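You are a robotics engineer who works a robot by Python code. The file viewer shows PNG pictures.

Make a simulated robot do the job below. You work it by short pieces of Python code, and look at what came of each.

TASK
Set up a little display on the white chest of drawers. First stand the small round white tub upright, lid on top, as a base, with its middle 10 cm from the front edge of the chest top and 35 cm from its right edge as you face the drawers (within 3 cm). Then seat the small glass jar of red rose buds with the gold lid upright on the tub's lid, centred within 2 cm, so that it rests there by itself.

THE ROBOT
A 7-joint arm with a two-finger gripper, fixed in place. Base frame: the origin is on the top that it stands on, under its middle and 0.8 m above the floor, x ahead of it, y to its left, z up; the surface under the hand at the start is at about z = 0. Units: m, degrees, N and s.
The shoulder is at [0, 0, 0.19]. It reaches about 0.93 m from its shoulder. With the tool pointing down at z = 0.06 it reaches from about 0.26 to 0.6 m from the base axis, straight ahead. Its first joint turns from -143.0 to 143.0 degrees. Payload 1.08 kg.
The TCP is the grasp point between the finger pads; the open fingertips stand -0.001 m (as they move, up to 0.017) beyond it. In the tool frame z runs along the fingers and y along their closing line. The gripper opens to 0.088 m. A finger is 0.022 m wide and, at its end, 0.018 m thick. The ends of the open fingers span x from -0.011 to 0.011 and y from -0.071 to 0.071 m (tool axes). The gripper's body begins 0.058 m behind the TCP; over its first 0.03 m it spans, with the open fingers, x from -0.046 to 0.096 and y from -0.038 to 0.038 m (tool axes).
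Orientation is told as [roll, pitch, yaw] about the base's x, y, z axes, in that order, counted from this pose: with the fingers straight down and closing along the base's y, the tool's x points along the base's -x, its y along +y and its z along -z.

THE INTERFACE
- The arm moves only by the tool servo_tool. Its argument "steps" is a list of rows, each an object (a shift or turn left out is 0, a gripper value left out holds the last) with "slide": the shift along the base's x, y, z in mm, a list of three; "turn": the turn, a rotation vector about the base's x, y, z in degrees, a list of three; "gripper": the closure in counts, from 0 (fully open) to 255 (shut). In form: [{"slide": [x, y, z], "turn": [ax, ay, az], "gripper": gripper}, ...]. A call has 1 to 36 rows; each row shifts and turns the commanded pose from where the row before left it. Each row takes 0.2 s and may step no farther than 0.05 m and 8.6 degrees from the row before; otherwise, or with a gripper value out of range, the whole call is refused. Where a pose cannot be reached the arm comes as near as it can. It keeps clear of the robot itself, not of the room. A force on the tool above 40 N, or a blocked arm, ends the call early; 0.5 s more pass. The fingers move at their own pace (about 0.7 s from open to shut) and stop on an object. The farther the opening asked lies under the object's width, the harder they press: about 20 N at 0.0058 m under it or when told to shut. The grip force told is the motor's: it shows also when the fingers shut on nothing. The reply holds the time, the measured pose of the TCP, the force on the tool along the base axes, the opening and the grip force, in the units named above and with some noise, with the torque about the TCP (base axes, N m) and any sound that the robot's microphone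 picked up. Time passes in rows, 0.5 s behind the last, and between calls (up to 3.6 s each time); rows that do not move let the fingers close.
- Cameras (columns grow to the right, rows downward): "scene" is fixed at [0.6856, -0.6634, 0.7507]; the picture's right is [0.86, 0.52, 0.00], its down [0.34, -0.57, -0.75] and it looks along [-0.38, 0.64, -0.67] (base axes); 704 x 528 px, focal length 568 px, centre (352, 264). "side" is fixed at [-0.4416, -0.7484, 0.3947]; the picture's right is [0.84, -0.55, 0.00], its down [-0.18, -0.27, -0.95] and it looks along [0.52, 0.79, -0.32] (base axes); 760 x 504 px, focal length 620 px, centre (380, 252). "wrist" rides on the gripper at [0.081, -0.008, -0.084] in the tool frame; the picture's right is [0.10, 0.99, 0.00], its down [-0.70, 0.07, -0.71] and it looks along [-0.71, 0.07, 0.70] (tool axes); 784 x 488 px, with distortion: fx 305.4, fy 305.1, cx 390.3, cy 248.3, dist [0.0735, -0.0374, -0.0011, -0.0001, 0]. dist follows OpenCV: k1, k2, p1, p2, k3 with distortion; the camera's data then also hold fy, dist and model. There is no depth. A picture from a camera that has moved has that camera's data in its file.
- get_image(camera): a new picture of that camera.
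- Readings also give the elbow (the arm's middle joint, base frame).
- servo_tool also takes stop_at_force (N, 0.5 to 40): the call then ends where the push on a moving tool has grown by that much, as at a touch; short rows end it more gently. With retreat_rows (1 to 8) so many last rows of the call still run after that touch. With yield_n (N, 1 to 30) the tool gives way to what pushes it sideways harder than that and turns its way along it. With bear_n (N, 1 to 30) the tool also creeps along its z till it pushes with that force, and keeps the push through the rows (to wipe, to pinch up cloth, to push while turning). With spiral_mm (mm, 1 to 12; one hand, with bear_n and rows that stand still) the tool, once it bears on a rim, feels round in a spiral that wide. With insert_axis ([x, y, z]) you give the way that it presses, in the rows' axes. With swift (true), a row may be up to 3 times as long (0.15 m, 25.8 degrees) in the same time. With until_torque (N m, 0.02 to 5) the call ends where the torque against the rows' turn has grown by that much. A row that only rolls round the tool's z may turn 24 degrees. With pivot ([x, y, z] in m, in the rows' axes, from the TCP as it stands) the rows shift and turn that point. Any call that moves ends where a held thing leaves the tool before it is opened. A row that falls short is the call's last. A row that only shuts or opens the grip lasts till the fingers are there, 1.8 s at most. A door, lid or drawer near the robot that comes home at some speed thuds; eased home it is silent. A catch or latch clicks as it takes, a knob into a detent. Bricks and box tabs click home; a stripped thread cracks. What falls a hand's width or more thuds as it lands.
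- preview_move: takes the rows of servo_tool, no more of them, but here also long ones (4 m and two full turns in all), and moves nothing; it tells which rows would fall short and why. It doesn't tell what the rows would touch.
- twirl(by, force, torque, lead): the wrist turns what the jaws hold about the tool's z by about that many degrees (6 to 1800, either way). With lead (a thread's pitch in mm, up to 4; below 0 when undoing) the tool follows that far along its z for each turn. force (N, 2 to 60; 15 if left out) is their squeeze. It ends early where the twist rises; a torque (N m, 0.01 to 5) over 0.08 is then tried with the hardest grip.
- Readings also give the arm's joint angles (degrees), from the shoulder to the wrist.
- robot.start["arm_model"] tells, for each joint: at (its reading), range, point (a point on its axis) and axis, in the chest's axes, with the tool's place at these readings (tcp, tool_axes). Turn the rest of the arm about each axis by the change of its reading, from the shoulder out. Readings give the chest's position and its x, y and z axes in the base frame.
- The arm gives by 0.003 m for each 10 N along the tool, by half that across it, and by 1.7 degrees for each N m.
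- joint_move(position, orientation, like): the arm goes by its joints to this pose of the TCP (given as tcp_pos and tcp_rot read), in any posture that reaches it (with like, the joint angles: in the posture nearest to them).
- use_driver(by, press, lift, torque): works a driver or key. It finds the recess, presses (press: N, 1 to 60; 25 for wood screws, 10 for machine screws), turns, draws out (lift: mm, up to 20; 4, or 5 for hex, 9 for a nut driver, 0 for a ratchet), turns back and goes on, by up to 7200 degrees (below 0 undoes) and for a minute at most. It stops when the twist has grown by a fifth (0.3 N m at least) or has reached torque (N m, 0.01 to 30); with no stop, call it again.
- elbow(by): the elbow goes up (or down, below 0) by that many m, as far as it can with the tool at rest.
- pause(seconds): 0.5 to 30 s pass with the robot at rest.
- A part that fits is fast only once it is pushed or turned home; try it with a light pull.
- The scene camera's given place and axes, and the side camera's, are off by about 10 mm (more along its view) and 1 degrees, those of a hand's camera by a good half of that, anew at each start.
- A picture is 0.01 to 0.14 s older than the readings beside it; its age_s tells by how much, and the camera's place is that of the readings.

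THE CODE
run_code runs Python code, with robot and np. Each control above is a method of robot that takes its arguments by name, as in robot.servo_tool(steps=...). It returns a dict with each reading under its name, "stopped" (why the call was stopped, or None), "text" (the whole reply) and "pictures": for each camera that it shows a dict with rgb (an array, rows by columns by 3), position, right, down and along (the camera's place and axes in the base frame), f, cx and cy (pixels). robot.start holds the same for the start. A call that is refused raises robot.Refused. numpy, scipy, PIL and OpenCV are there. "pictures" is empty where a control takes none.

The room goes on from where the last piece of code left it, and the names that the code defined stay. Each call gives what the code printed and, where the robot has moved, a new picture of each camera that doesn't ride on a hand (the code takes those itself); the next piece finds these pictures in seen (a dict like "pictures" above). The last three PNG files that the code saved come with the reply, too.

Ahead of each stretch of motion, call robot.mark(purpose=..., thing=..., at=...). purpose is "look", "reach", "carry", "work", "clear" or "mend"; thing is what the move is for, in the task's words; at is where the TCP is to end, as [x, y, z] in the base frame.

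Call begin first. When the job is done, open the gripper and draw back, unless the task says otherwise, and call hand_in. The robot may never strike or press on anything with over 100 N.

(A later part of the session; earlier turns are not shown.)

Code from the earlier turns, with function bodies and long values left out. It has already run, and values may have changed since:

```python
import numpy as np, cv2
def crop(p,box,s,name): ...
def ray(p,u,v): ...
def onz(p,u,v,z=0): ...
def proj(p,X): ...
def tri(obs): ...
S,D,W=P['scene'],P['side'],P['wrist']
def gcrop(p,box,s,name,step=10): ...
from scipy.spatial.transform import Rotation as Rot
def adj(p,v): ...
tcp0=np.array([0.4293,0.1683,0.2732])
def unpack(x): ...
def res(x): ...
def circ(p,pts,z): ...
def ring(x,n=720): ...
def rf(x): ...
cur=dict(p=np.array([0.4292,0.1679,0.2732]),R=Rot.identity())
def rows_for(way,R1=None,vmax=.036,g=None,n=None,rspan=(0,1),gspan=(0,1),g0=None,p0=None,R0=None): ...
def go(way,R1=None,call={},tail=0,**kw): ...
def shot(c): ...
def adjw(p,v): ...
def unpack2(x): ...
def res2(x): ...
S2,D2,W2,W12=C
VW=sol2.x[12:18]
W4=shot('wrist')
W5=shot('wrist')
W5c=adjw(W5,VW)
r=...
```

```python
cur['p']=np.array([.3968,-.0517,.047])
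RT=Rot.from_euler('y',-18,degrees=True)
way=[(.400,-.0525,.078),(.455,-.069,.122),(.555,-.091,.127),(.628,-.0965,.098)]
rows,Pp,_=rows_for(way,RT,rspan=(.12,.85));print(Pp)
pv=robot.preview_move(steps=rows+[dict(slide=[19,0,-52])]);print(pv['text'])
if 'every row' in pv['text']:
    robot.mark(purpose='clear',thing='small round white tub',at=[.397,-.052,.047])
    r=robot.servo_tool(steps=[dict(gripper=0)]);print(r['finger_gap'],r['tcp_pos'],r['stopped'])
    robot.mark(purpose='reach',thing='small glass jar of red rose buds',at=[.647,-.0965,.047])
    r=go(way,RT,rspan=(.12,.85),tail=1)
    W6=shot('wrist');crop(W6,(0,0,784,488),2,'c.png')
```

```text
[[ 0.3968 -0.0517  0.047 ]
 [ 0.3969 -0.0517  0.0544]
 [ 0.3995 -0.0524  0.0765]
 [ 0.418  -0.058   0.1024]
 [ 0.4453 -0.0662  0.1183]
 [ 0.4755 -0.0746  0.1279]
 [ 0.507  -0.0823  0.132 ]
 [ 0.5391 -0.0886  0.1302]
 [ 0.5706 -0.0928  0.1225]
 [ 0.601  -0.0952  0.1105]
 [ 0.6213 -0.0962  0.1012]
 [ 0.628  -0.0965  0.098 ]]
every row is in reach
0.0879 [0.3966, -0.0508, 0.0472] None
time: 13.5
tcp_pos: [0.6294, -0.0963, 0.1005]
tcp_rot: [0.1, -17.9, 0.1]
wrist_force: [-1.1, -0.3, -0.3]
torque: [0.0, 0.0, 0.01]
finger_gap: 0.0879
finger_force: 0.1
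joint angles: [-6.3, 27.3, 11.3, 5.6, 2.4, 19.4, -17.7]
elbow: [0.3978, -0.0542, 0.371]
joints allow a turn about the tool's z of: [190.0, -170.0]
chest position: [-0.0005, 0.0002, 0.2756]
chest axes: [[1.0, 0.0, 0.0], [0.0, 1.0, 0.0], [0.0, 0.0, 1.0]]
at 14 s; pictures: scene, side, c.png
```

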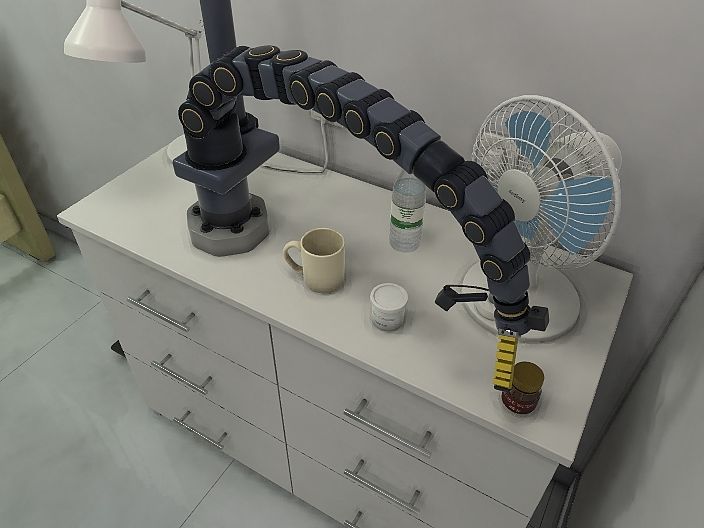

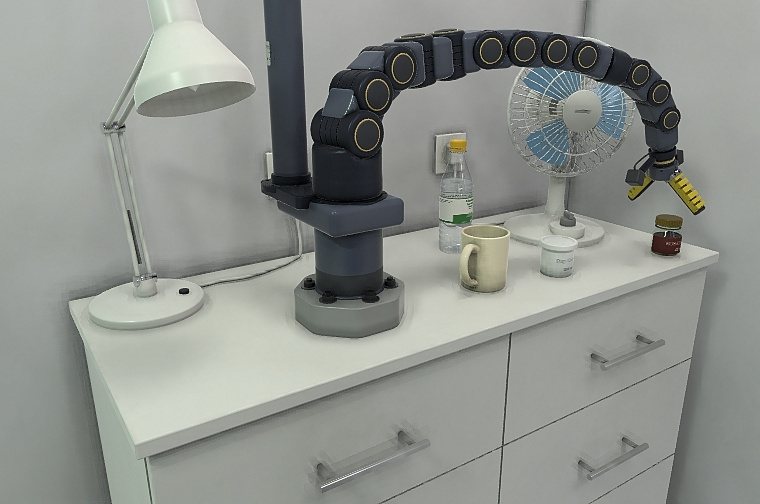

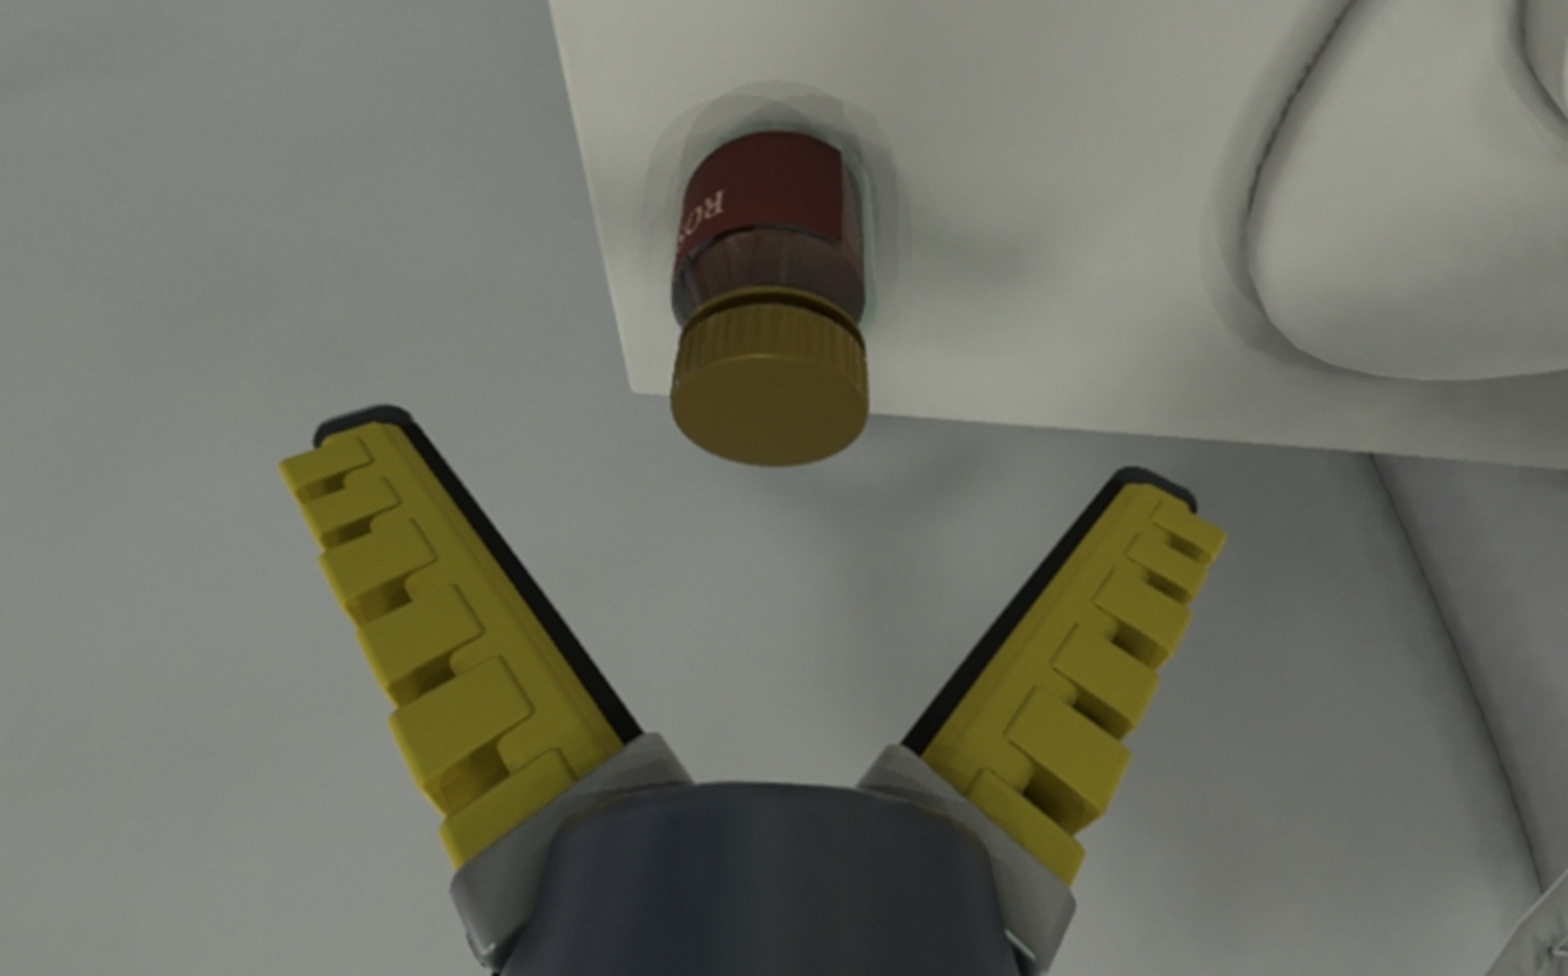

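```python
W6c=adjw(W6,VW);print(W6['position'],'corner',onz(W6c,316,195.5),onz(W6c,680,226))
for z in(.072,.074,.076):
    print(z,circ(W6c,[(335.3,200),(388,232.7),(434.3,201),(380,176.5),(350,222),(420,223.5)],z),circ(W12,[(339,325),(370,344),(401,327),(371,312.5),(349,339),(392,339.5)],z))
print('foot',onz(W6c,389,61,.002),'body',onz(W6c,335,148,.045),onz(W6c,437,150,.045))
S7,D7=shot('scene'),shot('side')
gcrop(S7,(355,270,425,345),10,'a.png');gcrop(D7,(525,225,595,290),10,'b.png')
```

```text
[ 0.5266 -0.1046  0.1553] corner [ 0.7476 -0.15    0.    ] [0.7499 0.1807 0.    ]
0.072 (array([ 0.6519, -0.0956]), np.float64(0.02364942932623986)) (array([ 0.6521, -0.0969]), np.float64(0.023316294200089446))
0.074 (array([ 0.6489, -0.0958]), np.float64(0.02309199554881983)) (array([ 0.6486, -0.097 ]), np.float64(0.02292640640005197))
0.076 (array([ 0.646, -0.096]), np.float64(0.022534561771409903)) (array([ 0.6451, -0.0971]), np.float64(0.022536518599998487))
foot [ 0.6251 -0.0985  0.002 ] body [ 0.6433 -0.1221  0.045 ] [ 0.638  -0.0721  0.045 ]
at 14 s; pictures: a.png, b.png
```

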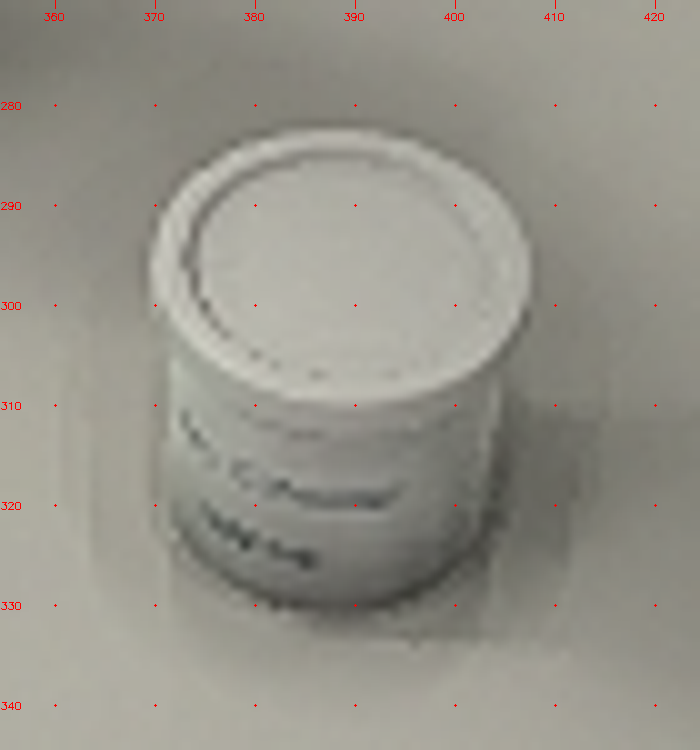

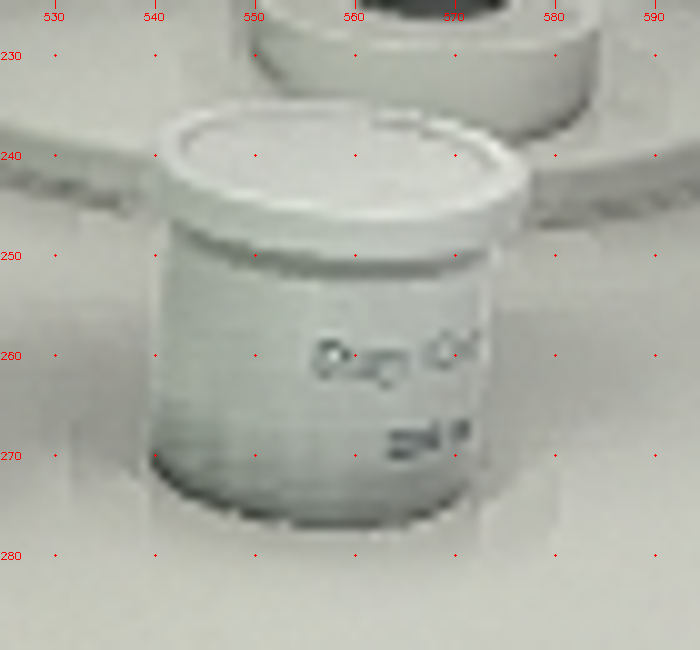

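```python
print('tub',tri([(S2,388.6,295.7),(D2,558.7,240)]),onz(S2,388.6,295.7,.061))
r=go([(.6465,-.0964,.047)],n=5,tail=1)
W7=shot('wrist');crop(W7,(0,0,784,488),2,'c.png')
```

```text
tub [ 0.3961 -0.0517  0.0619] [ 0.3953 -0.0501  0.061 ]
time: 14.9
tcp_pos: [0.6459, -0.0968, 0.0466]
tcp_rot: [0.1, -17.9, 0.1]
wrist_force: [0.1, 0.1, -0.8]
torque: [-0.01, 0.01, -0.03]
finger_gap: 0.0879
finger_force: 0.1
joint angles: [-4.1, 32.4, 9.4, 0.5, 7.5, 21.3, -16.6]
elbow: [0.4053, -0.0509, 0.3035]
joints allow a turn about the tool's z of: [190.0, -170.0]
chest position: [-0.0005, 0.0002, 0.2756]
chest axes: [[1.0, 0.0, 0.0], [0.0, 1.0, 0.0], [0.0, 0.0, 1.0]]
at 15 s; pictures: scene, side, c.png
```

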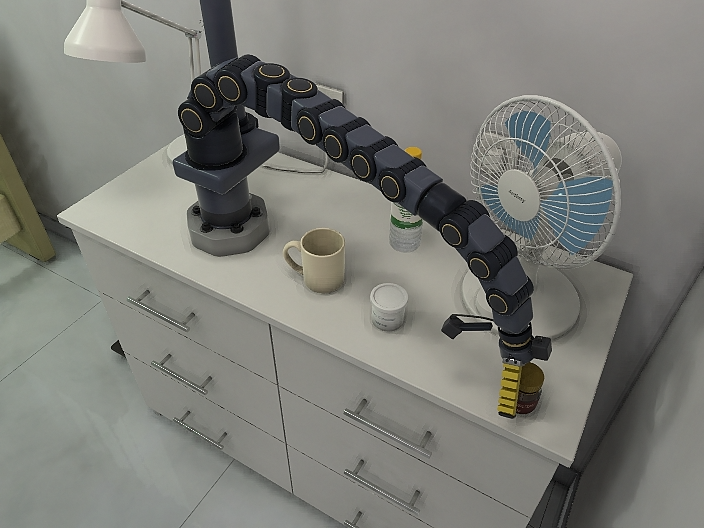

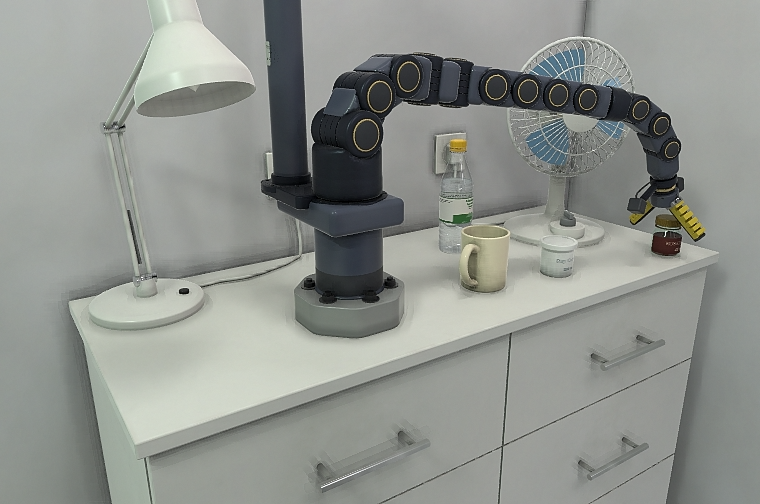

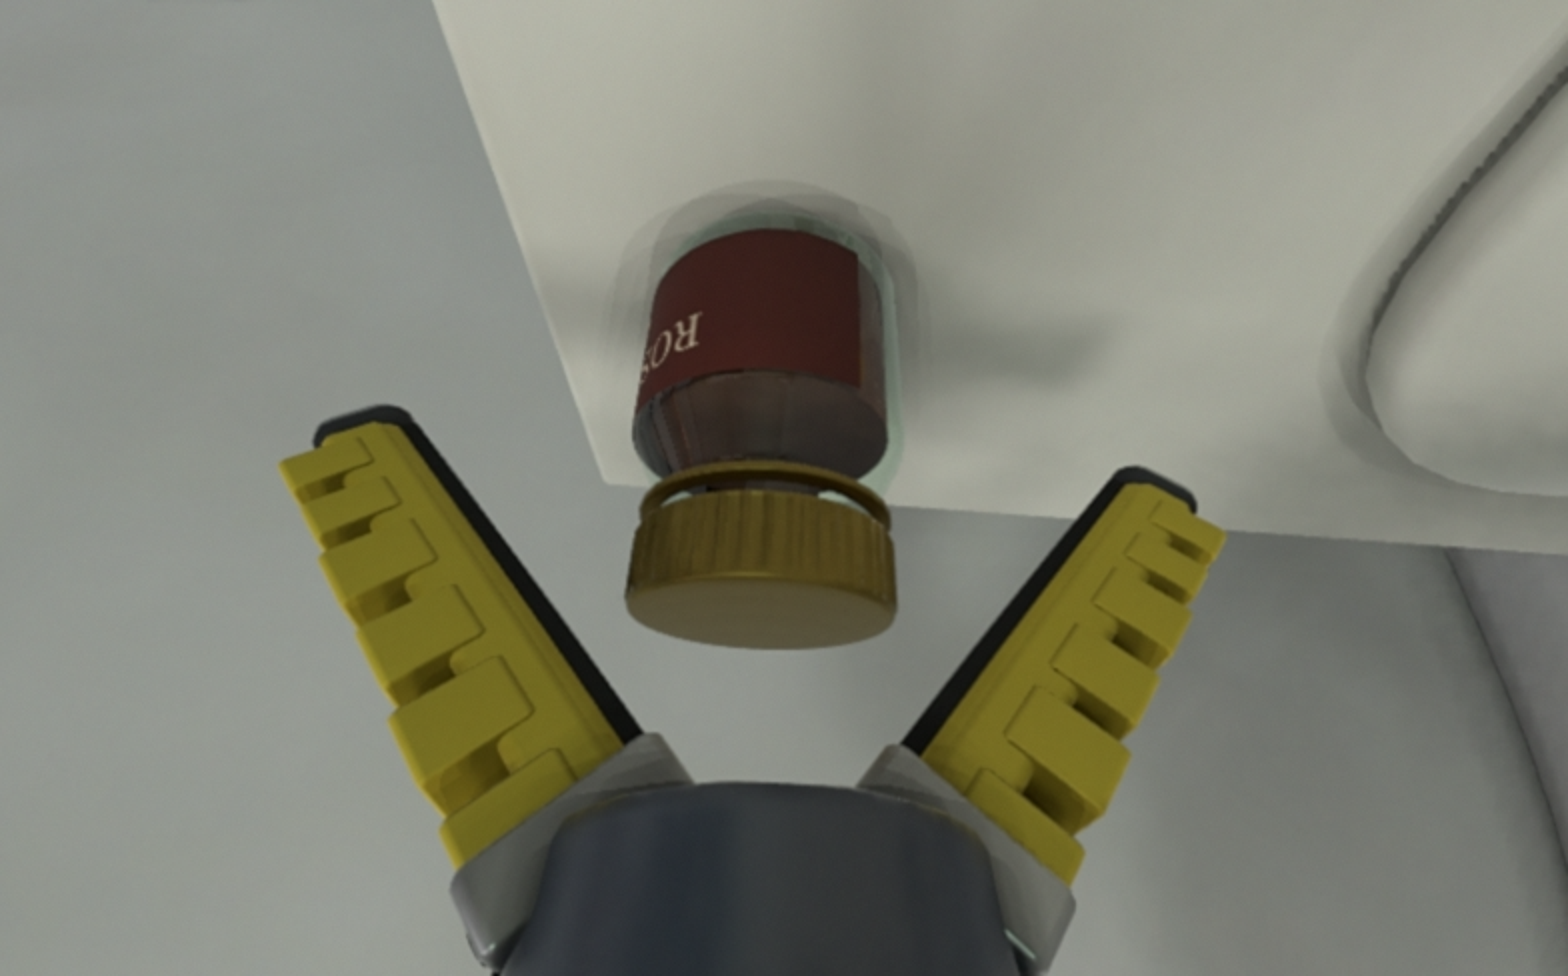

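```python
r=robot.servo_tool(steps=[dict(gripper=255)]);print(r['text']);PJ=np.array(r['tcp_pos'])
W8=shot('wrist');crop(W8,(0,0,784,488),2,'c.png');crop(shot('side'),(600,160,740,280),7,'b.png');crop(shot('scene'),(440,310,580,440),7,'a.png')
```

```text
time: 16.0
tcp_pos: [0.6457, -0.0969, 0.0467]
tcp_rot: [0.1, -17.9, 0.1]
wrist_force: [-0.6, -0.2, 0.1]
mean force: [-0.48, 0.03, -0.06]
torque: [-0.01, -0.01, -0.03]
finger_gap: 0.0465
finger_force: 20.1
joint angles: [-4.2, 32.3, 9.5, 0.6, 7.5, 21.2, -16.6]
elbow: [0.4056, -0.0511, 0.3026]
joints allow a turn about the tool's z of: [190.0, -170.0]
chest position: [-0.0005, 0.0002, 0.2756]
chest axes: [[1.0, 0.0, 0.0], [0.0, 1.0, 0.0], [0.0, 0.0, 1.0]]
at 16 s; pictures: scene, side, c.png, b.png, a.png
```

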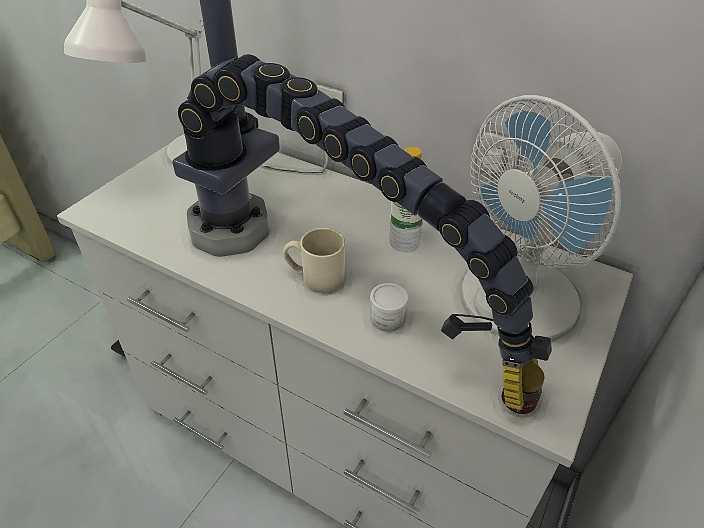

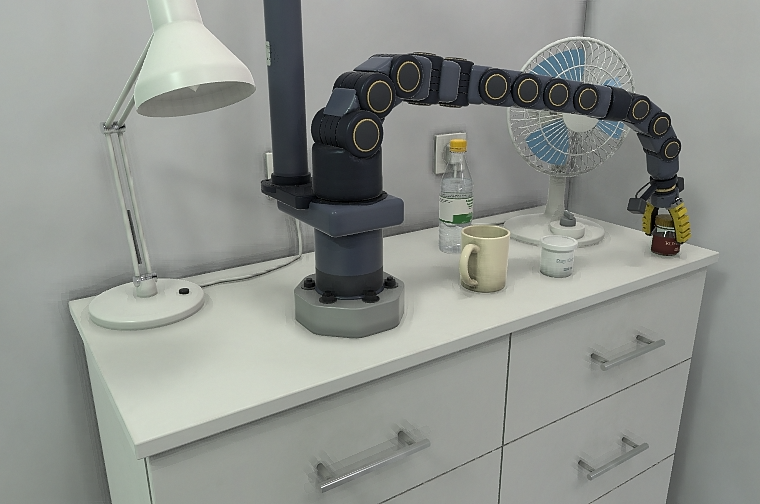

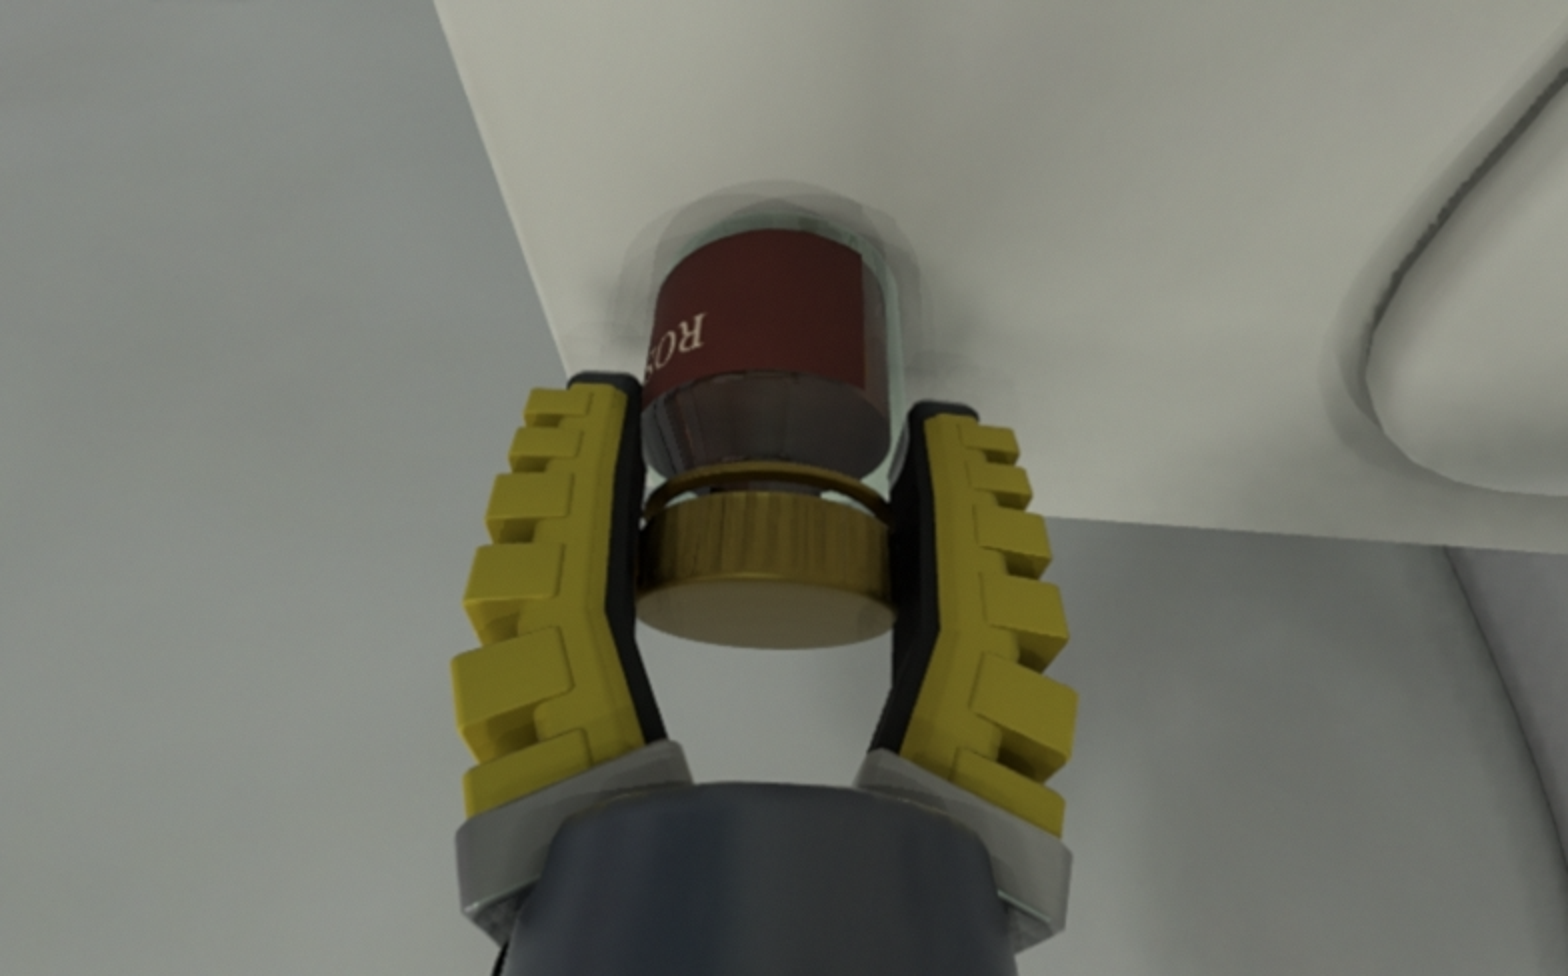

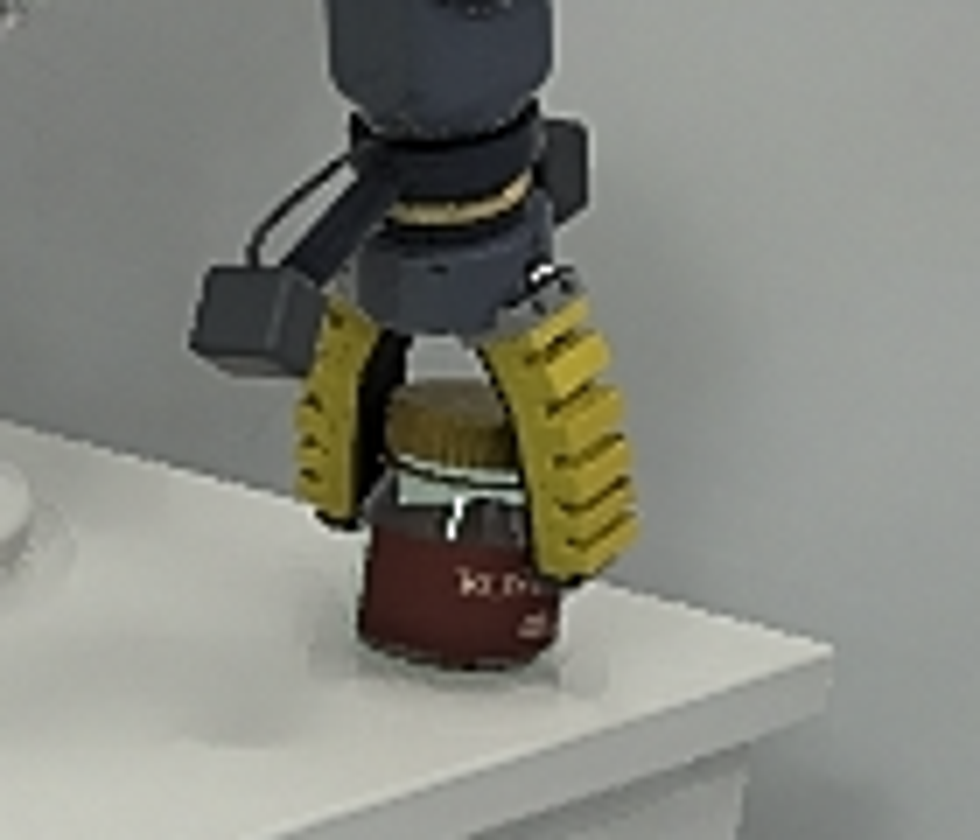

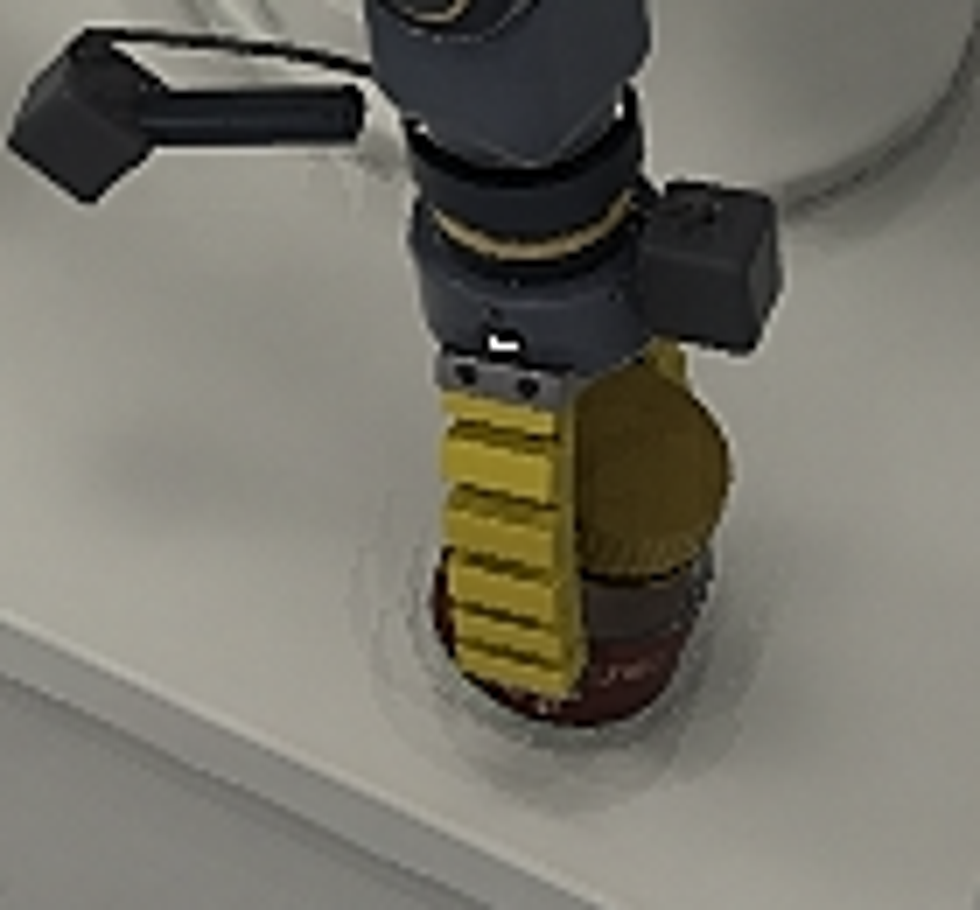

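```python
way=[(.642,-.0955,.078),(.59,-.086,.125),(.49,-.068,.146),(.412,-.0545,.138),(.3935,-.0512,.123)]
rows,Pp,_=rows_for(way,vmax=.028);print(Pp)
pv=robot.preview_move(steps=rows+[dict(slide=[0,0,-20])]);print(pv['text'])
if 'every row' in pv['text']:
    robot.mark(purpose='carry',thing='small glass jar of red rose buds',at=[.3935,-.0512,.107])
    r=go(way,vmax=.028,tail=2)
    W9=shot('wrist');crop(W9,(0,0,784,488),2,'c.png');gcrop(shot('side'),(500,160,630,290),7,'b.png');gcrop(shot('scene'),(330,220,450,345),7,'a.png')
```

```text
[[ 0.6465 -0.0964  0.047 ]
 [ 0.6462 -0.0963  0.053 ]
 [ 0.644  -0.0959  0.0709]
 [ 0.6326 -0.0938  0.0945]
 [ 0.6132 -0.0902  0.1121]
 [ 0.5904 -0.0861  0.1248]
 [ 0.5659 -0.0816  0.1339]
 [ 0.5405 -0.077   0.1399]
 [ 0.5146 -0.0723  0.1435]
 [ 0.4886 -0.0678  0.1461]
 [ 0.4626 -0.0633  0.148 ]
 [ 0.4365 -0.0588  0.1467]
 [ 0.412  -0.0545  0.138 ]
 [ 0.3979 -0.052   0.127 ]
 [ 0.3935 -0.0512  0.123 ]]
every row is in reach
time: 18.5
tcp_pos: [0.4872, -0.0672, 0.1466]
tcp_rot: [0.1, -18.4, 0.1]
wrist_force: [0.2, 0.3, 0.6]
torque: [0.0, -0.04, 0.01]
finger_gap: 0.0001
finger_force: 10.0
joint angles: [3.2, 14.3, 7.5, 24.2, -16.8, 7.4, -0.6]
elbow: [0.3064, -0.0655, 0.4952]
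joints allow a turn about the tool's z of: [210.0, -190.0]
chest position: [-0.0005, 0.0002, 0.2756]
chest axes: [[1.0, 0.0, 0.0], [0.0, 1.0, 0.0], [0.0, 0.0, 1.0]]
stopped in row 11: the held thing left the tool; the commanded pose is now the measured one
at 19 s; pictures: scene, side, c.png, b.png, a.png
```

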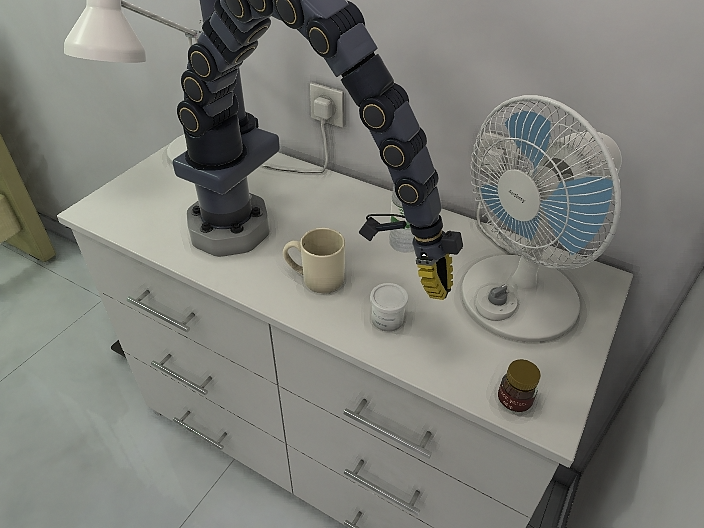

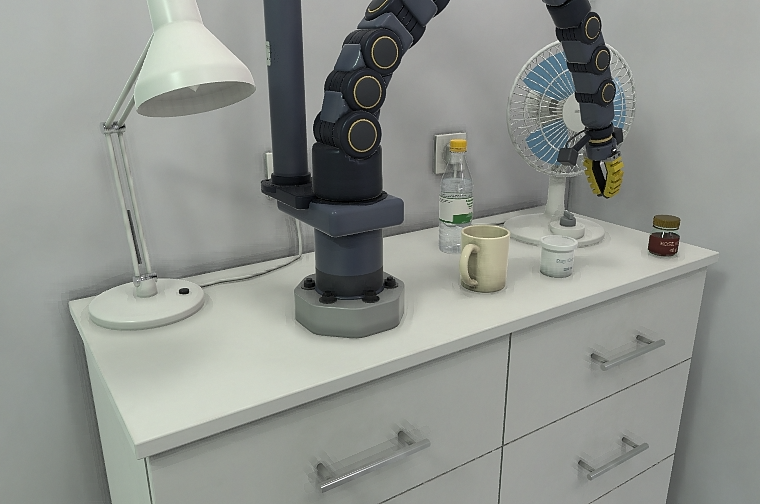

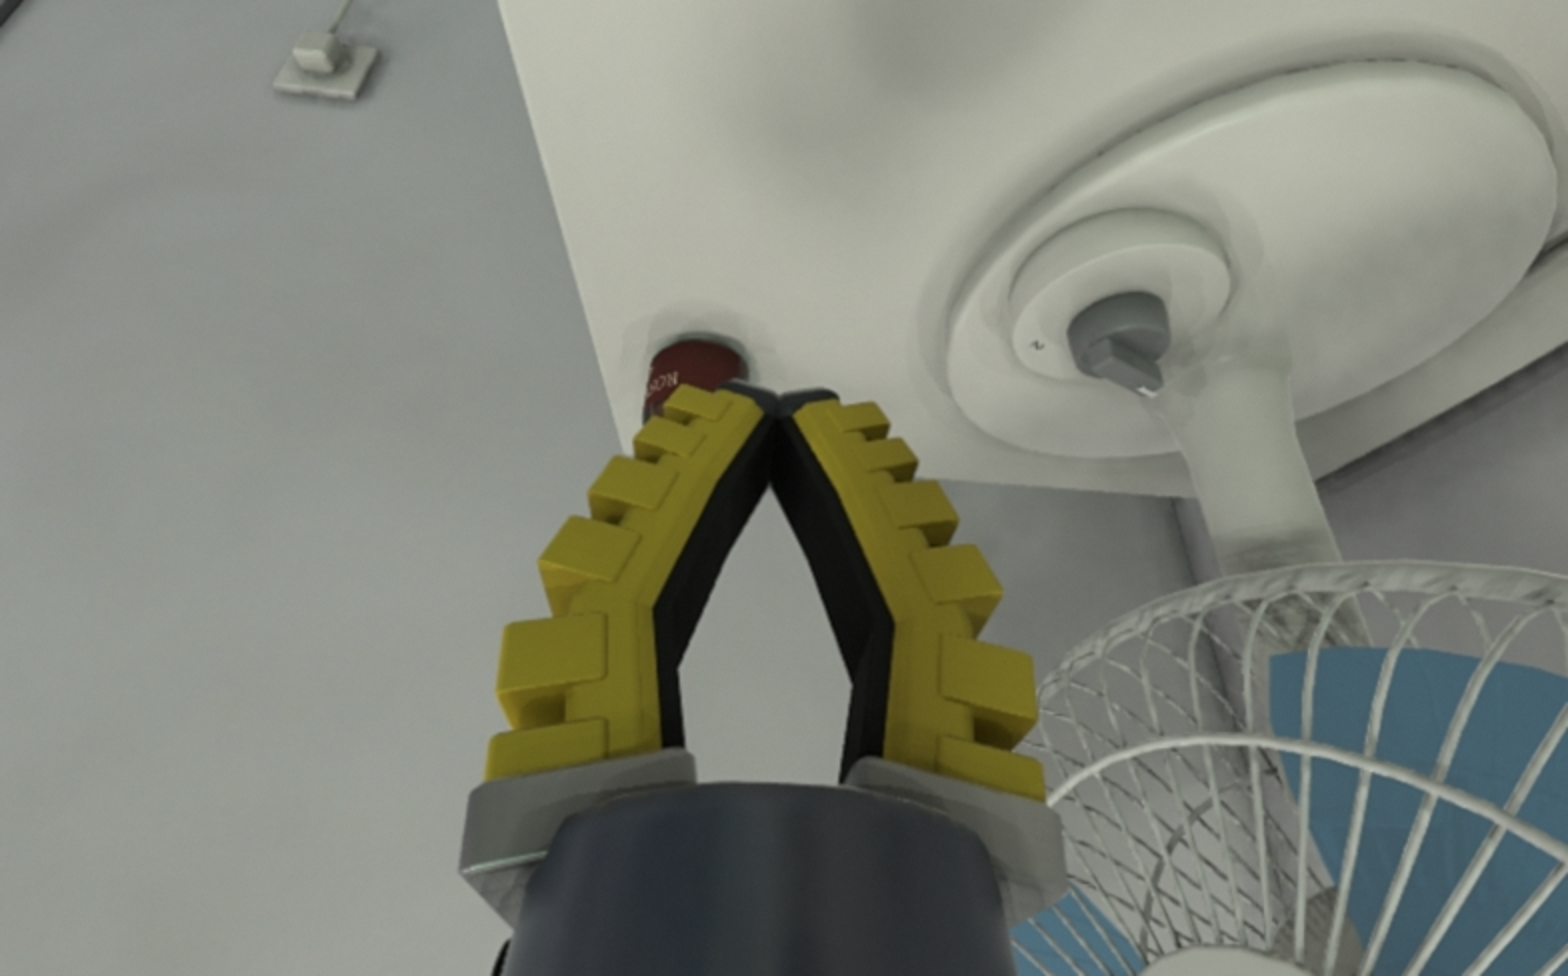

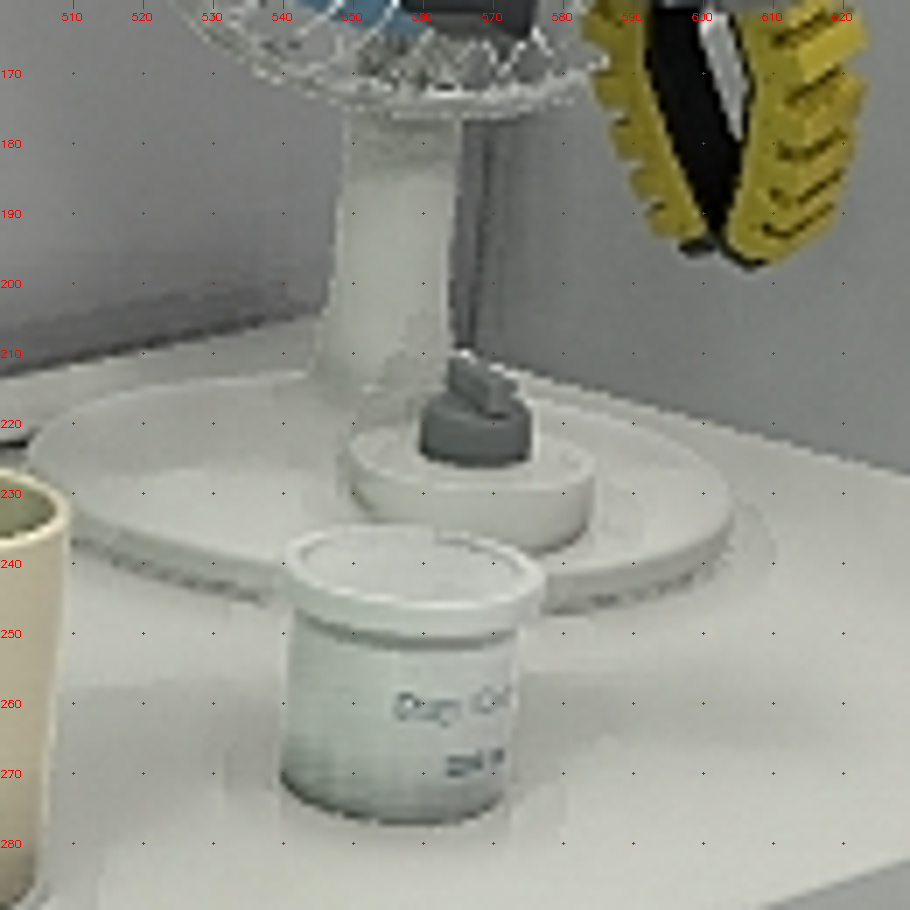

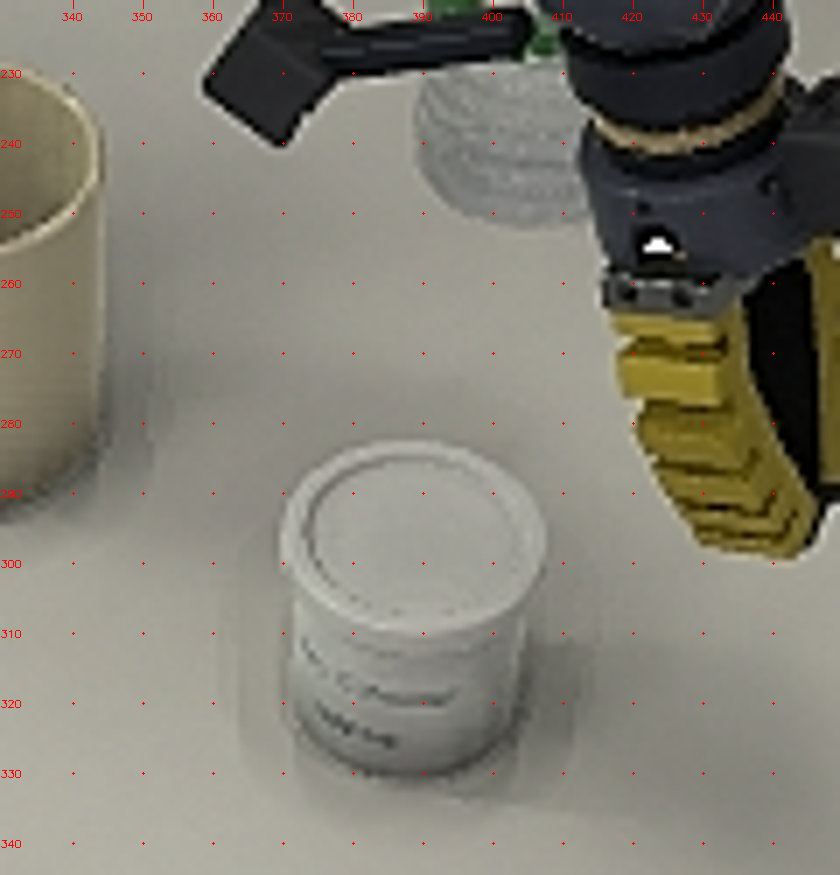

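```python
def toolcam():
    p=dict(W);p['position']=np.array([0.081,-0.008,-0.084])
    M=np.diag([-1,1,-1.])
    Rm=Rot.from_euler('xyz',[0,-.1,-.1],degrees=True).as_matrix()@M
    for k in('right','down','along'):p[k]=Rm.T@np.array(W[k])
    p['position']=Rm.T@(np.array(W['position'])-tcp0)
    return adjw(p,VW)
TC=toolcam();print(TC['position'])
def onx(u,v,x=.011):
    d=ray(TC,u/2,v/2);o=TC['position'];return np.round((o+d*(x-o[0])/d[0])[1:]*1000,1)
print('jar grip: yellow inner edge L',[onx(*q) for q in[(645,745),(605,612),(613,480),(627,395)]],'R',[onx(*q) for q in[(902,752),(940,630),(933,495),(924,420)]])
print('jar grip: pad edge L',[onx(*q) for q in[(660,740),(622,612),(628,480),(640,385)]],'R',[onx(*q) for q in[(887,750),(922,630),(918,495),(910,410)]])
print('tub grip: L',[onx(*q) for q in[(637,745),(578,612),(558,480),(580,402)]],'R',[onx(*q) for q in[(910,752),(965,635),(986,515),(968,435)]])
print('shut: L',[onx(*q) for q in[(660,750),(652,607),(720,475),(763,412)]],'R',[onx(*q) for q in[(885,760),(895,622),(838,490),(793,418)]])
print('open: L',[onx(*q) for q in[(622,742),(403,427)]],'R',[onx(*q) for q in[(922,752),(1127,485)]])
# jar profile from the close view
W7c=adjw(W7,VW)
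def axisdist(p,u,v,c):
    d=ray(p,u/2,v/2);o=p['position'];t=((c-o[:2])@d[:2])/(d[:2]@d[:2]);X=o+t*d;return np.round([np.linalg.norm(X[:2]-c)*1000,X[2]*1000],1)
c=np.array([.6488,-.0965])
for q in[(897,607),(894,540),(890,515),(885,490),(897,465),(903,435),(901,380),(895,290),(626,597),(633,540),(641,505),(633,435),(650,290)]:print(q,axisdist(W7c,*q,c))
def near(p,u,v,c,r):
    d=ray(p,u/2,v/2);o=p['position'];a=d[:2]@d[:2];b=(o[:2]-c)@d[:2];cc=(o[:2]-c)@(o[:2]-c)-r*r;t=(-b-np.sqrt(b*b-a*cc))/a;return (o+t*d)[2]
print([near(W7c,*q,c,r) for q,r in[((762,574),.023),((765,490),.023),((765,473),.023),((765,462),.023),((770,369),.026),((775,229),.026)]])
gcrop(W7,(290,90,480,340),5,'a.png',20)
D9,S9=shot('side'),shot('scene')
gcrop(D9,(635,205,700,265),14,'b.png');gcrop(S9,(485,350,555,425),12,'c.png')
```

```text
[ 0.0799 -0.0055 -0.0854]
jar grip: yellow inner edge L [array([-13.4, -57.2]), array([-21.3, -40.5]), array([-25. , -16.3]), array([-26.8,   5.7])] R [array([ 15.5, -56.5]), array([ 23., -40.]), array([ 26.6, -13.9]), array([28.3,  6.1])]
jar grip: pad edge L [array([-11.9, -56.5]), array([-19.2, -40.3]), array([-22.8, -16. ]), array([-25. ,   9.1])] R [array([ 13.8, -56.4]), array([ 20.5, -40.1]), array([ 24.1, -14.2]), array([26. ,  8.9])]
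tub grip: L [array([-14.3, -57.2]), array([-24.6, -40.7]), array([-33.1, -17.3]), array([-34.3,   2.5])] R [array([ 16.4, -56.5]), array([ 26.3, -40.5]), array([ 34.6, -17.6]), array([36. ,  2.7])]
shut: L [array([-11.7, -57.6]), array([-15.5, -39.3]), array([ -8.6, -13.2]), array([-2. ,  4.4])] R [array([ 13.4, -57.5]), array([ 17. , -39.2]), array([ 10.7, -14.5]), array([3.5, 3.4])]
open: L [array([-16. , -56.9]), array([-59.1,  -8.1])] R [array([ 17.8, -56.4]), array([61.8, -7.7])]
(897, 607) [23.7 73.1]
(894, 540) [23.8 60.8]
(890, 515) [23.4 55.8]
(885, 490) [22.7 50.5]
(897, 465) [25.1 45.6]
(903, 435) [26.6 39.3]
(901, 380) [26.9 26.3]
(895, 290) [26.8  2.1]
(626, 597) [23.1 73.4]
(633, 540) [23.5 63.1]
(641, 505) [23.  56.2]
(633, 435) [26.4 42.4]
(650, 290) [27.7  6.7]
[np.float64(0.07463896115880453), np.float64(0.061165620377825455), np.float64(0.05820993805103994), np.float64(0.05625267124030774), np.float64(0.04054138874650552), np.float64(0.008496681116965124)]
at 19 s; pictures: a.png, b.png, c.png
```

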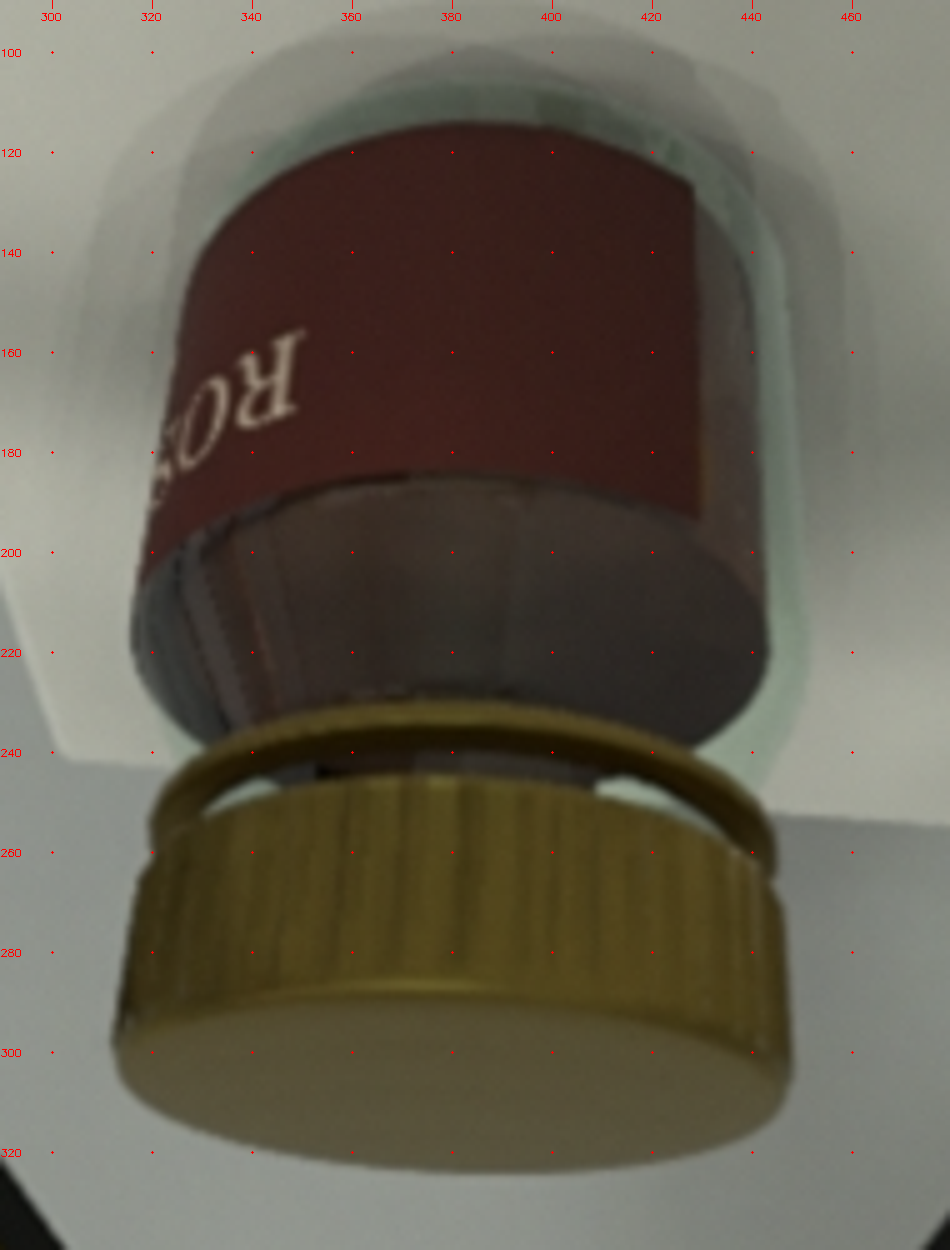

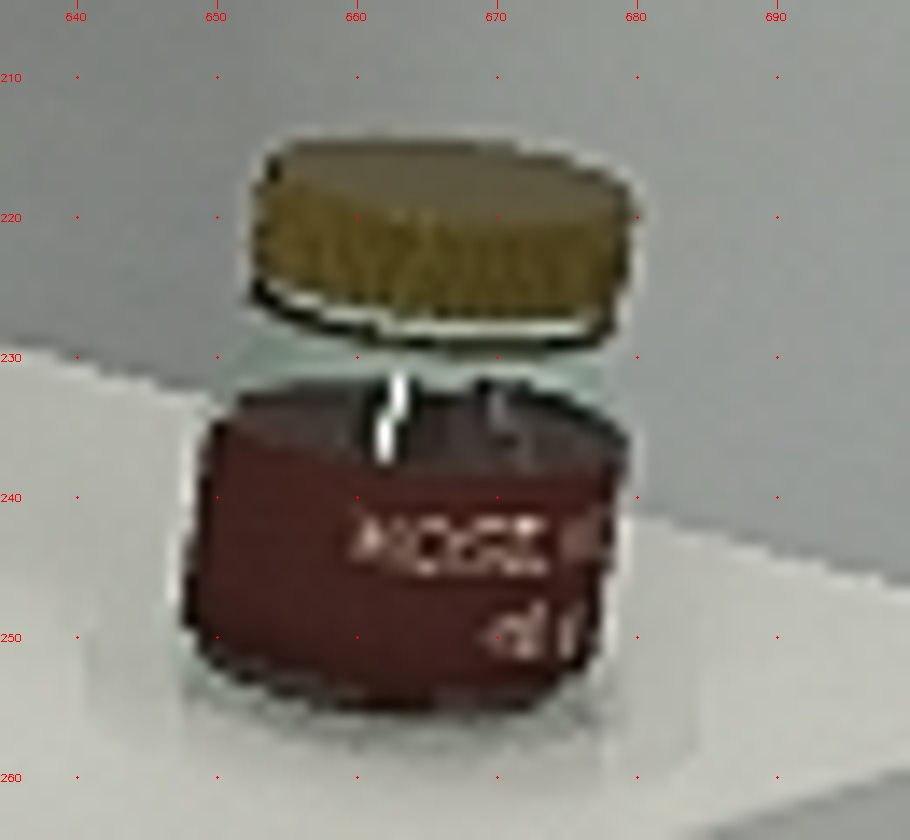

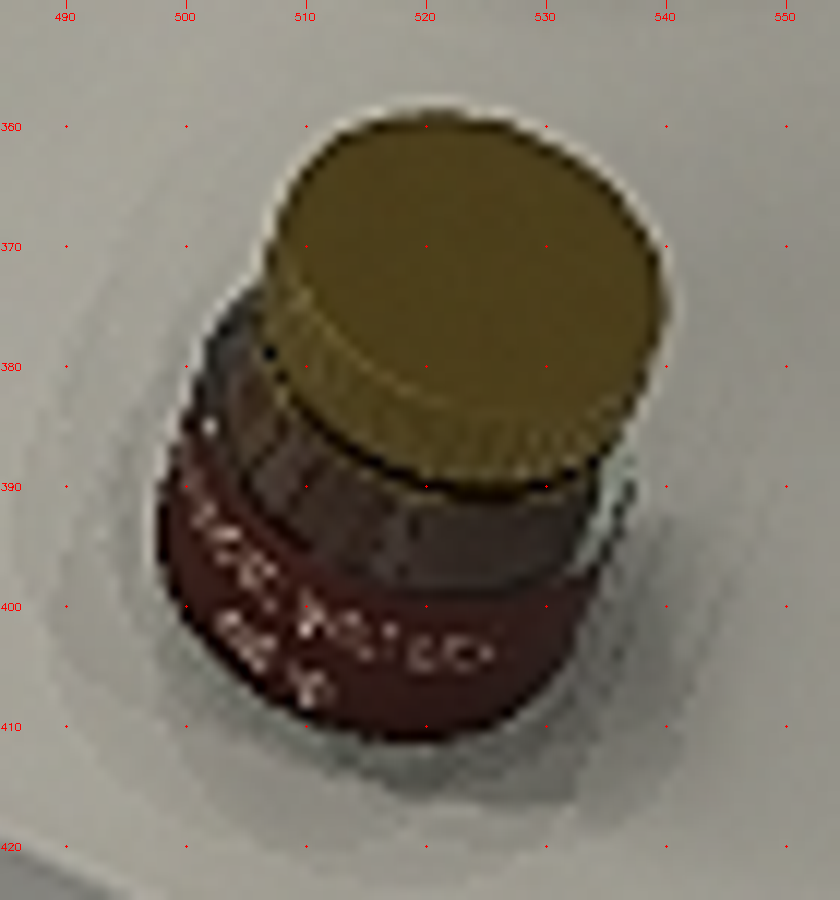

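```python
J2=tri([(S2,523.3,371.2),(D2,666.3,217.3)]);print(J2,onz(S2,523.3,371.2,.0742),onz(S2,527.3,373.7,.0742))
print(cur['p'],cur['R'].as_euler('xyz',degrees=True))
for t in(4,6,8,10,11,12,13,14):
    R=Rot.from_euler('y',-t,degrees=True)
    rows,Pp,_=rows_for([(.565,-.085,.138),(.628,-.095,.108),(.642,-.0955,.064)],R,rspan=(0,.7))
    print(t,robot.preview_move(steps=rows)['text'])
```

```text
[ 0.6418 -0.0964  0.0743] [ 0.6417 -0.0959  0.0742] [ 0.6481 -0.0972  0.0742]
[ 0.4872 -0.0672  0.1466] [  0.1 -18.4   0.1]
4 would fall short: row 6, 7, 8 (row 6: the arm can't take that pose from this posture; short by 0.028 m and 0.0 degrees; no clear posture reaches the last pose from here; it does with the tool turned by [11.0, -11.0, 1.0] degrees about the base axes)
6 would fall short: row 6, 7, 8 (row 6: the arm can't take that pose from this posture; short by 0.017 m and 0.0 degrees; no clear posture reaches the last pose from here; it does with the tool turned by [11.0, -11.0, 1.0] degrees about the base axes)
8 would fall short: row 6, 7, 8 (row 6: the arm can't take that pose from this posture; short by 0.006 m and 0.0 degrees; no clear posture reaches the last pose from here; it does with the tool turned by [10.0, -11.0, 2.0] degrees about the base axes)
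10 would fall short: row 7, 8 (row 7: the arm can't take that pose from this posture; short by 0.012 m and 0.0 degrees; no clear posture reaches the last pose from here; it does with the tool turned by [10.0, -11.0, 2.0] degrees about the base axes)
11 would fall short: row 8 (row 8: the arm can't take that pose from this posture; short by 0.008 m and 0.0 degrees; no clear posture reaches the last pose from here; it does with the tool turned by [-15.0, 0.0, -3.0] degrees about the base axes)
12 every row is in reach
13 every row is in reach
14 every row is in reach
at 19 s; pictures: scene, side
```

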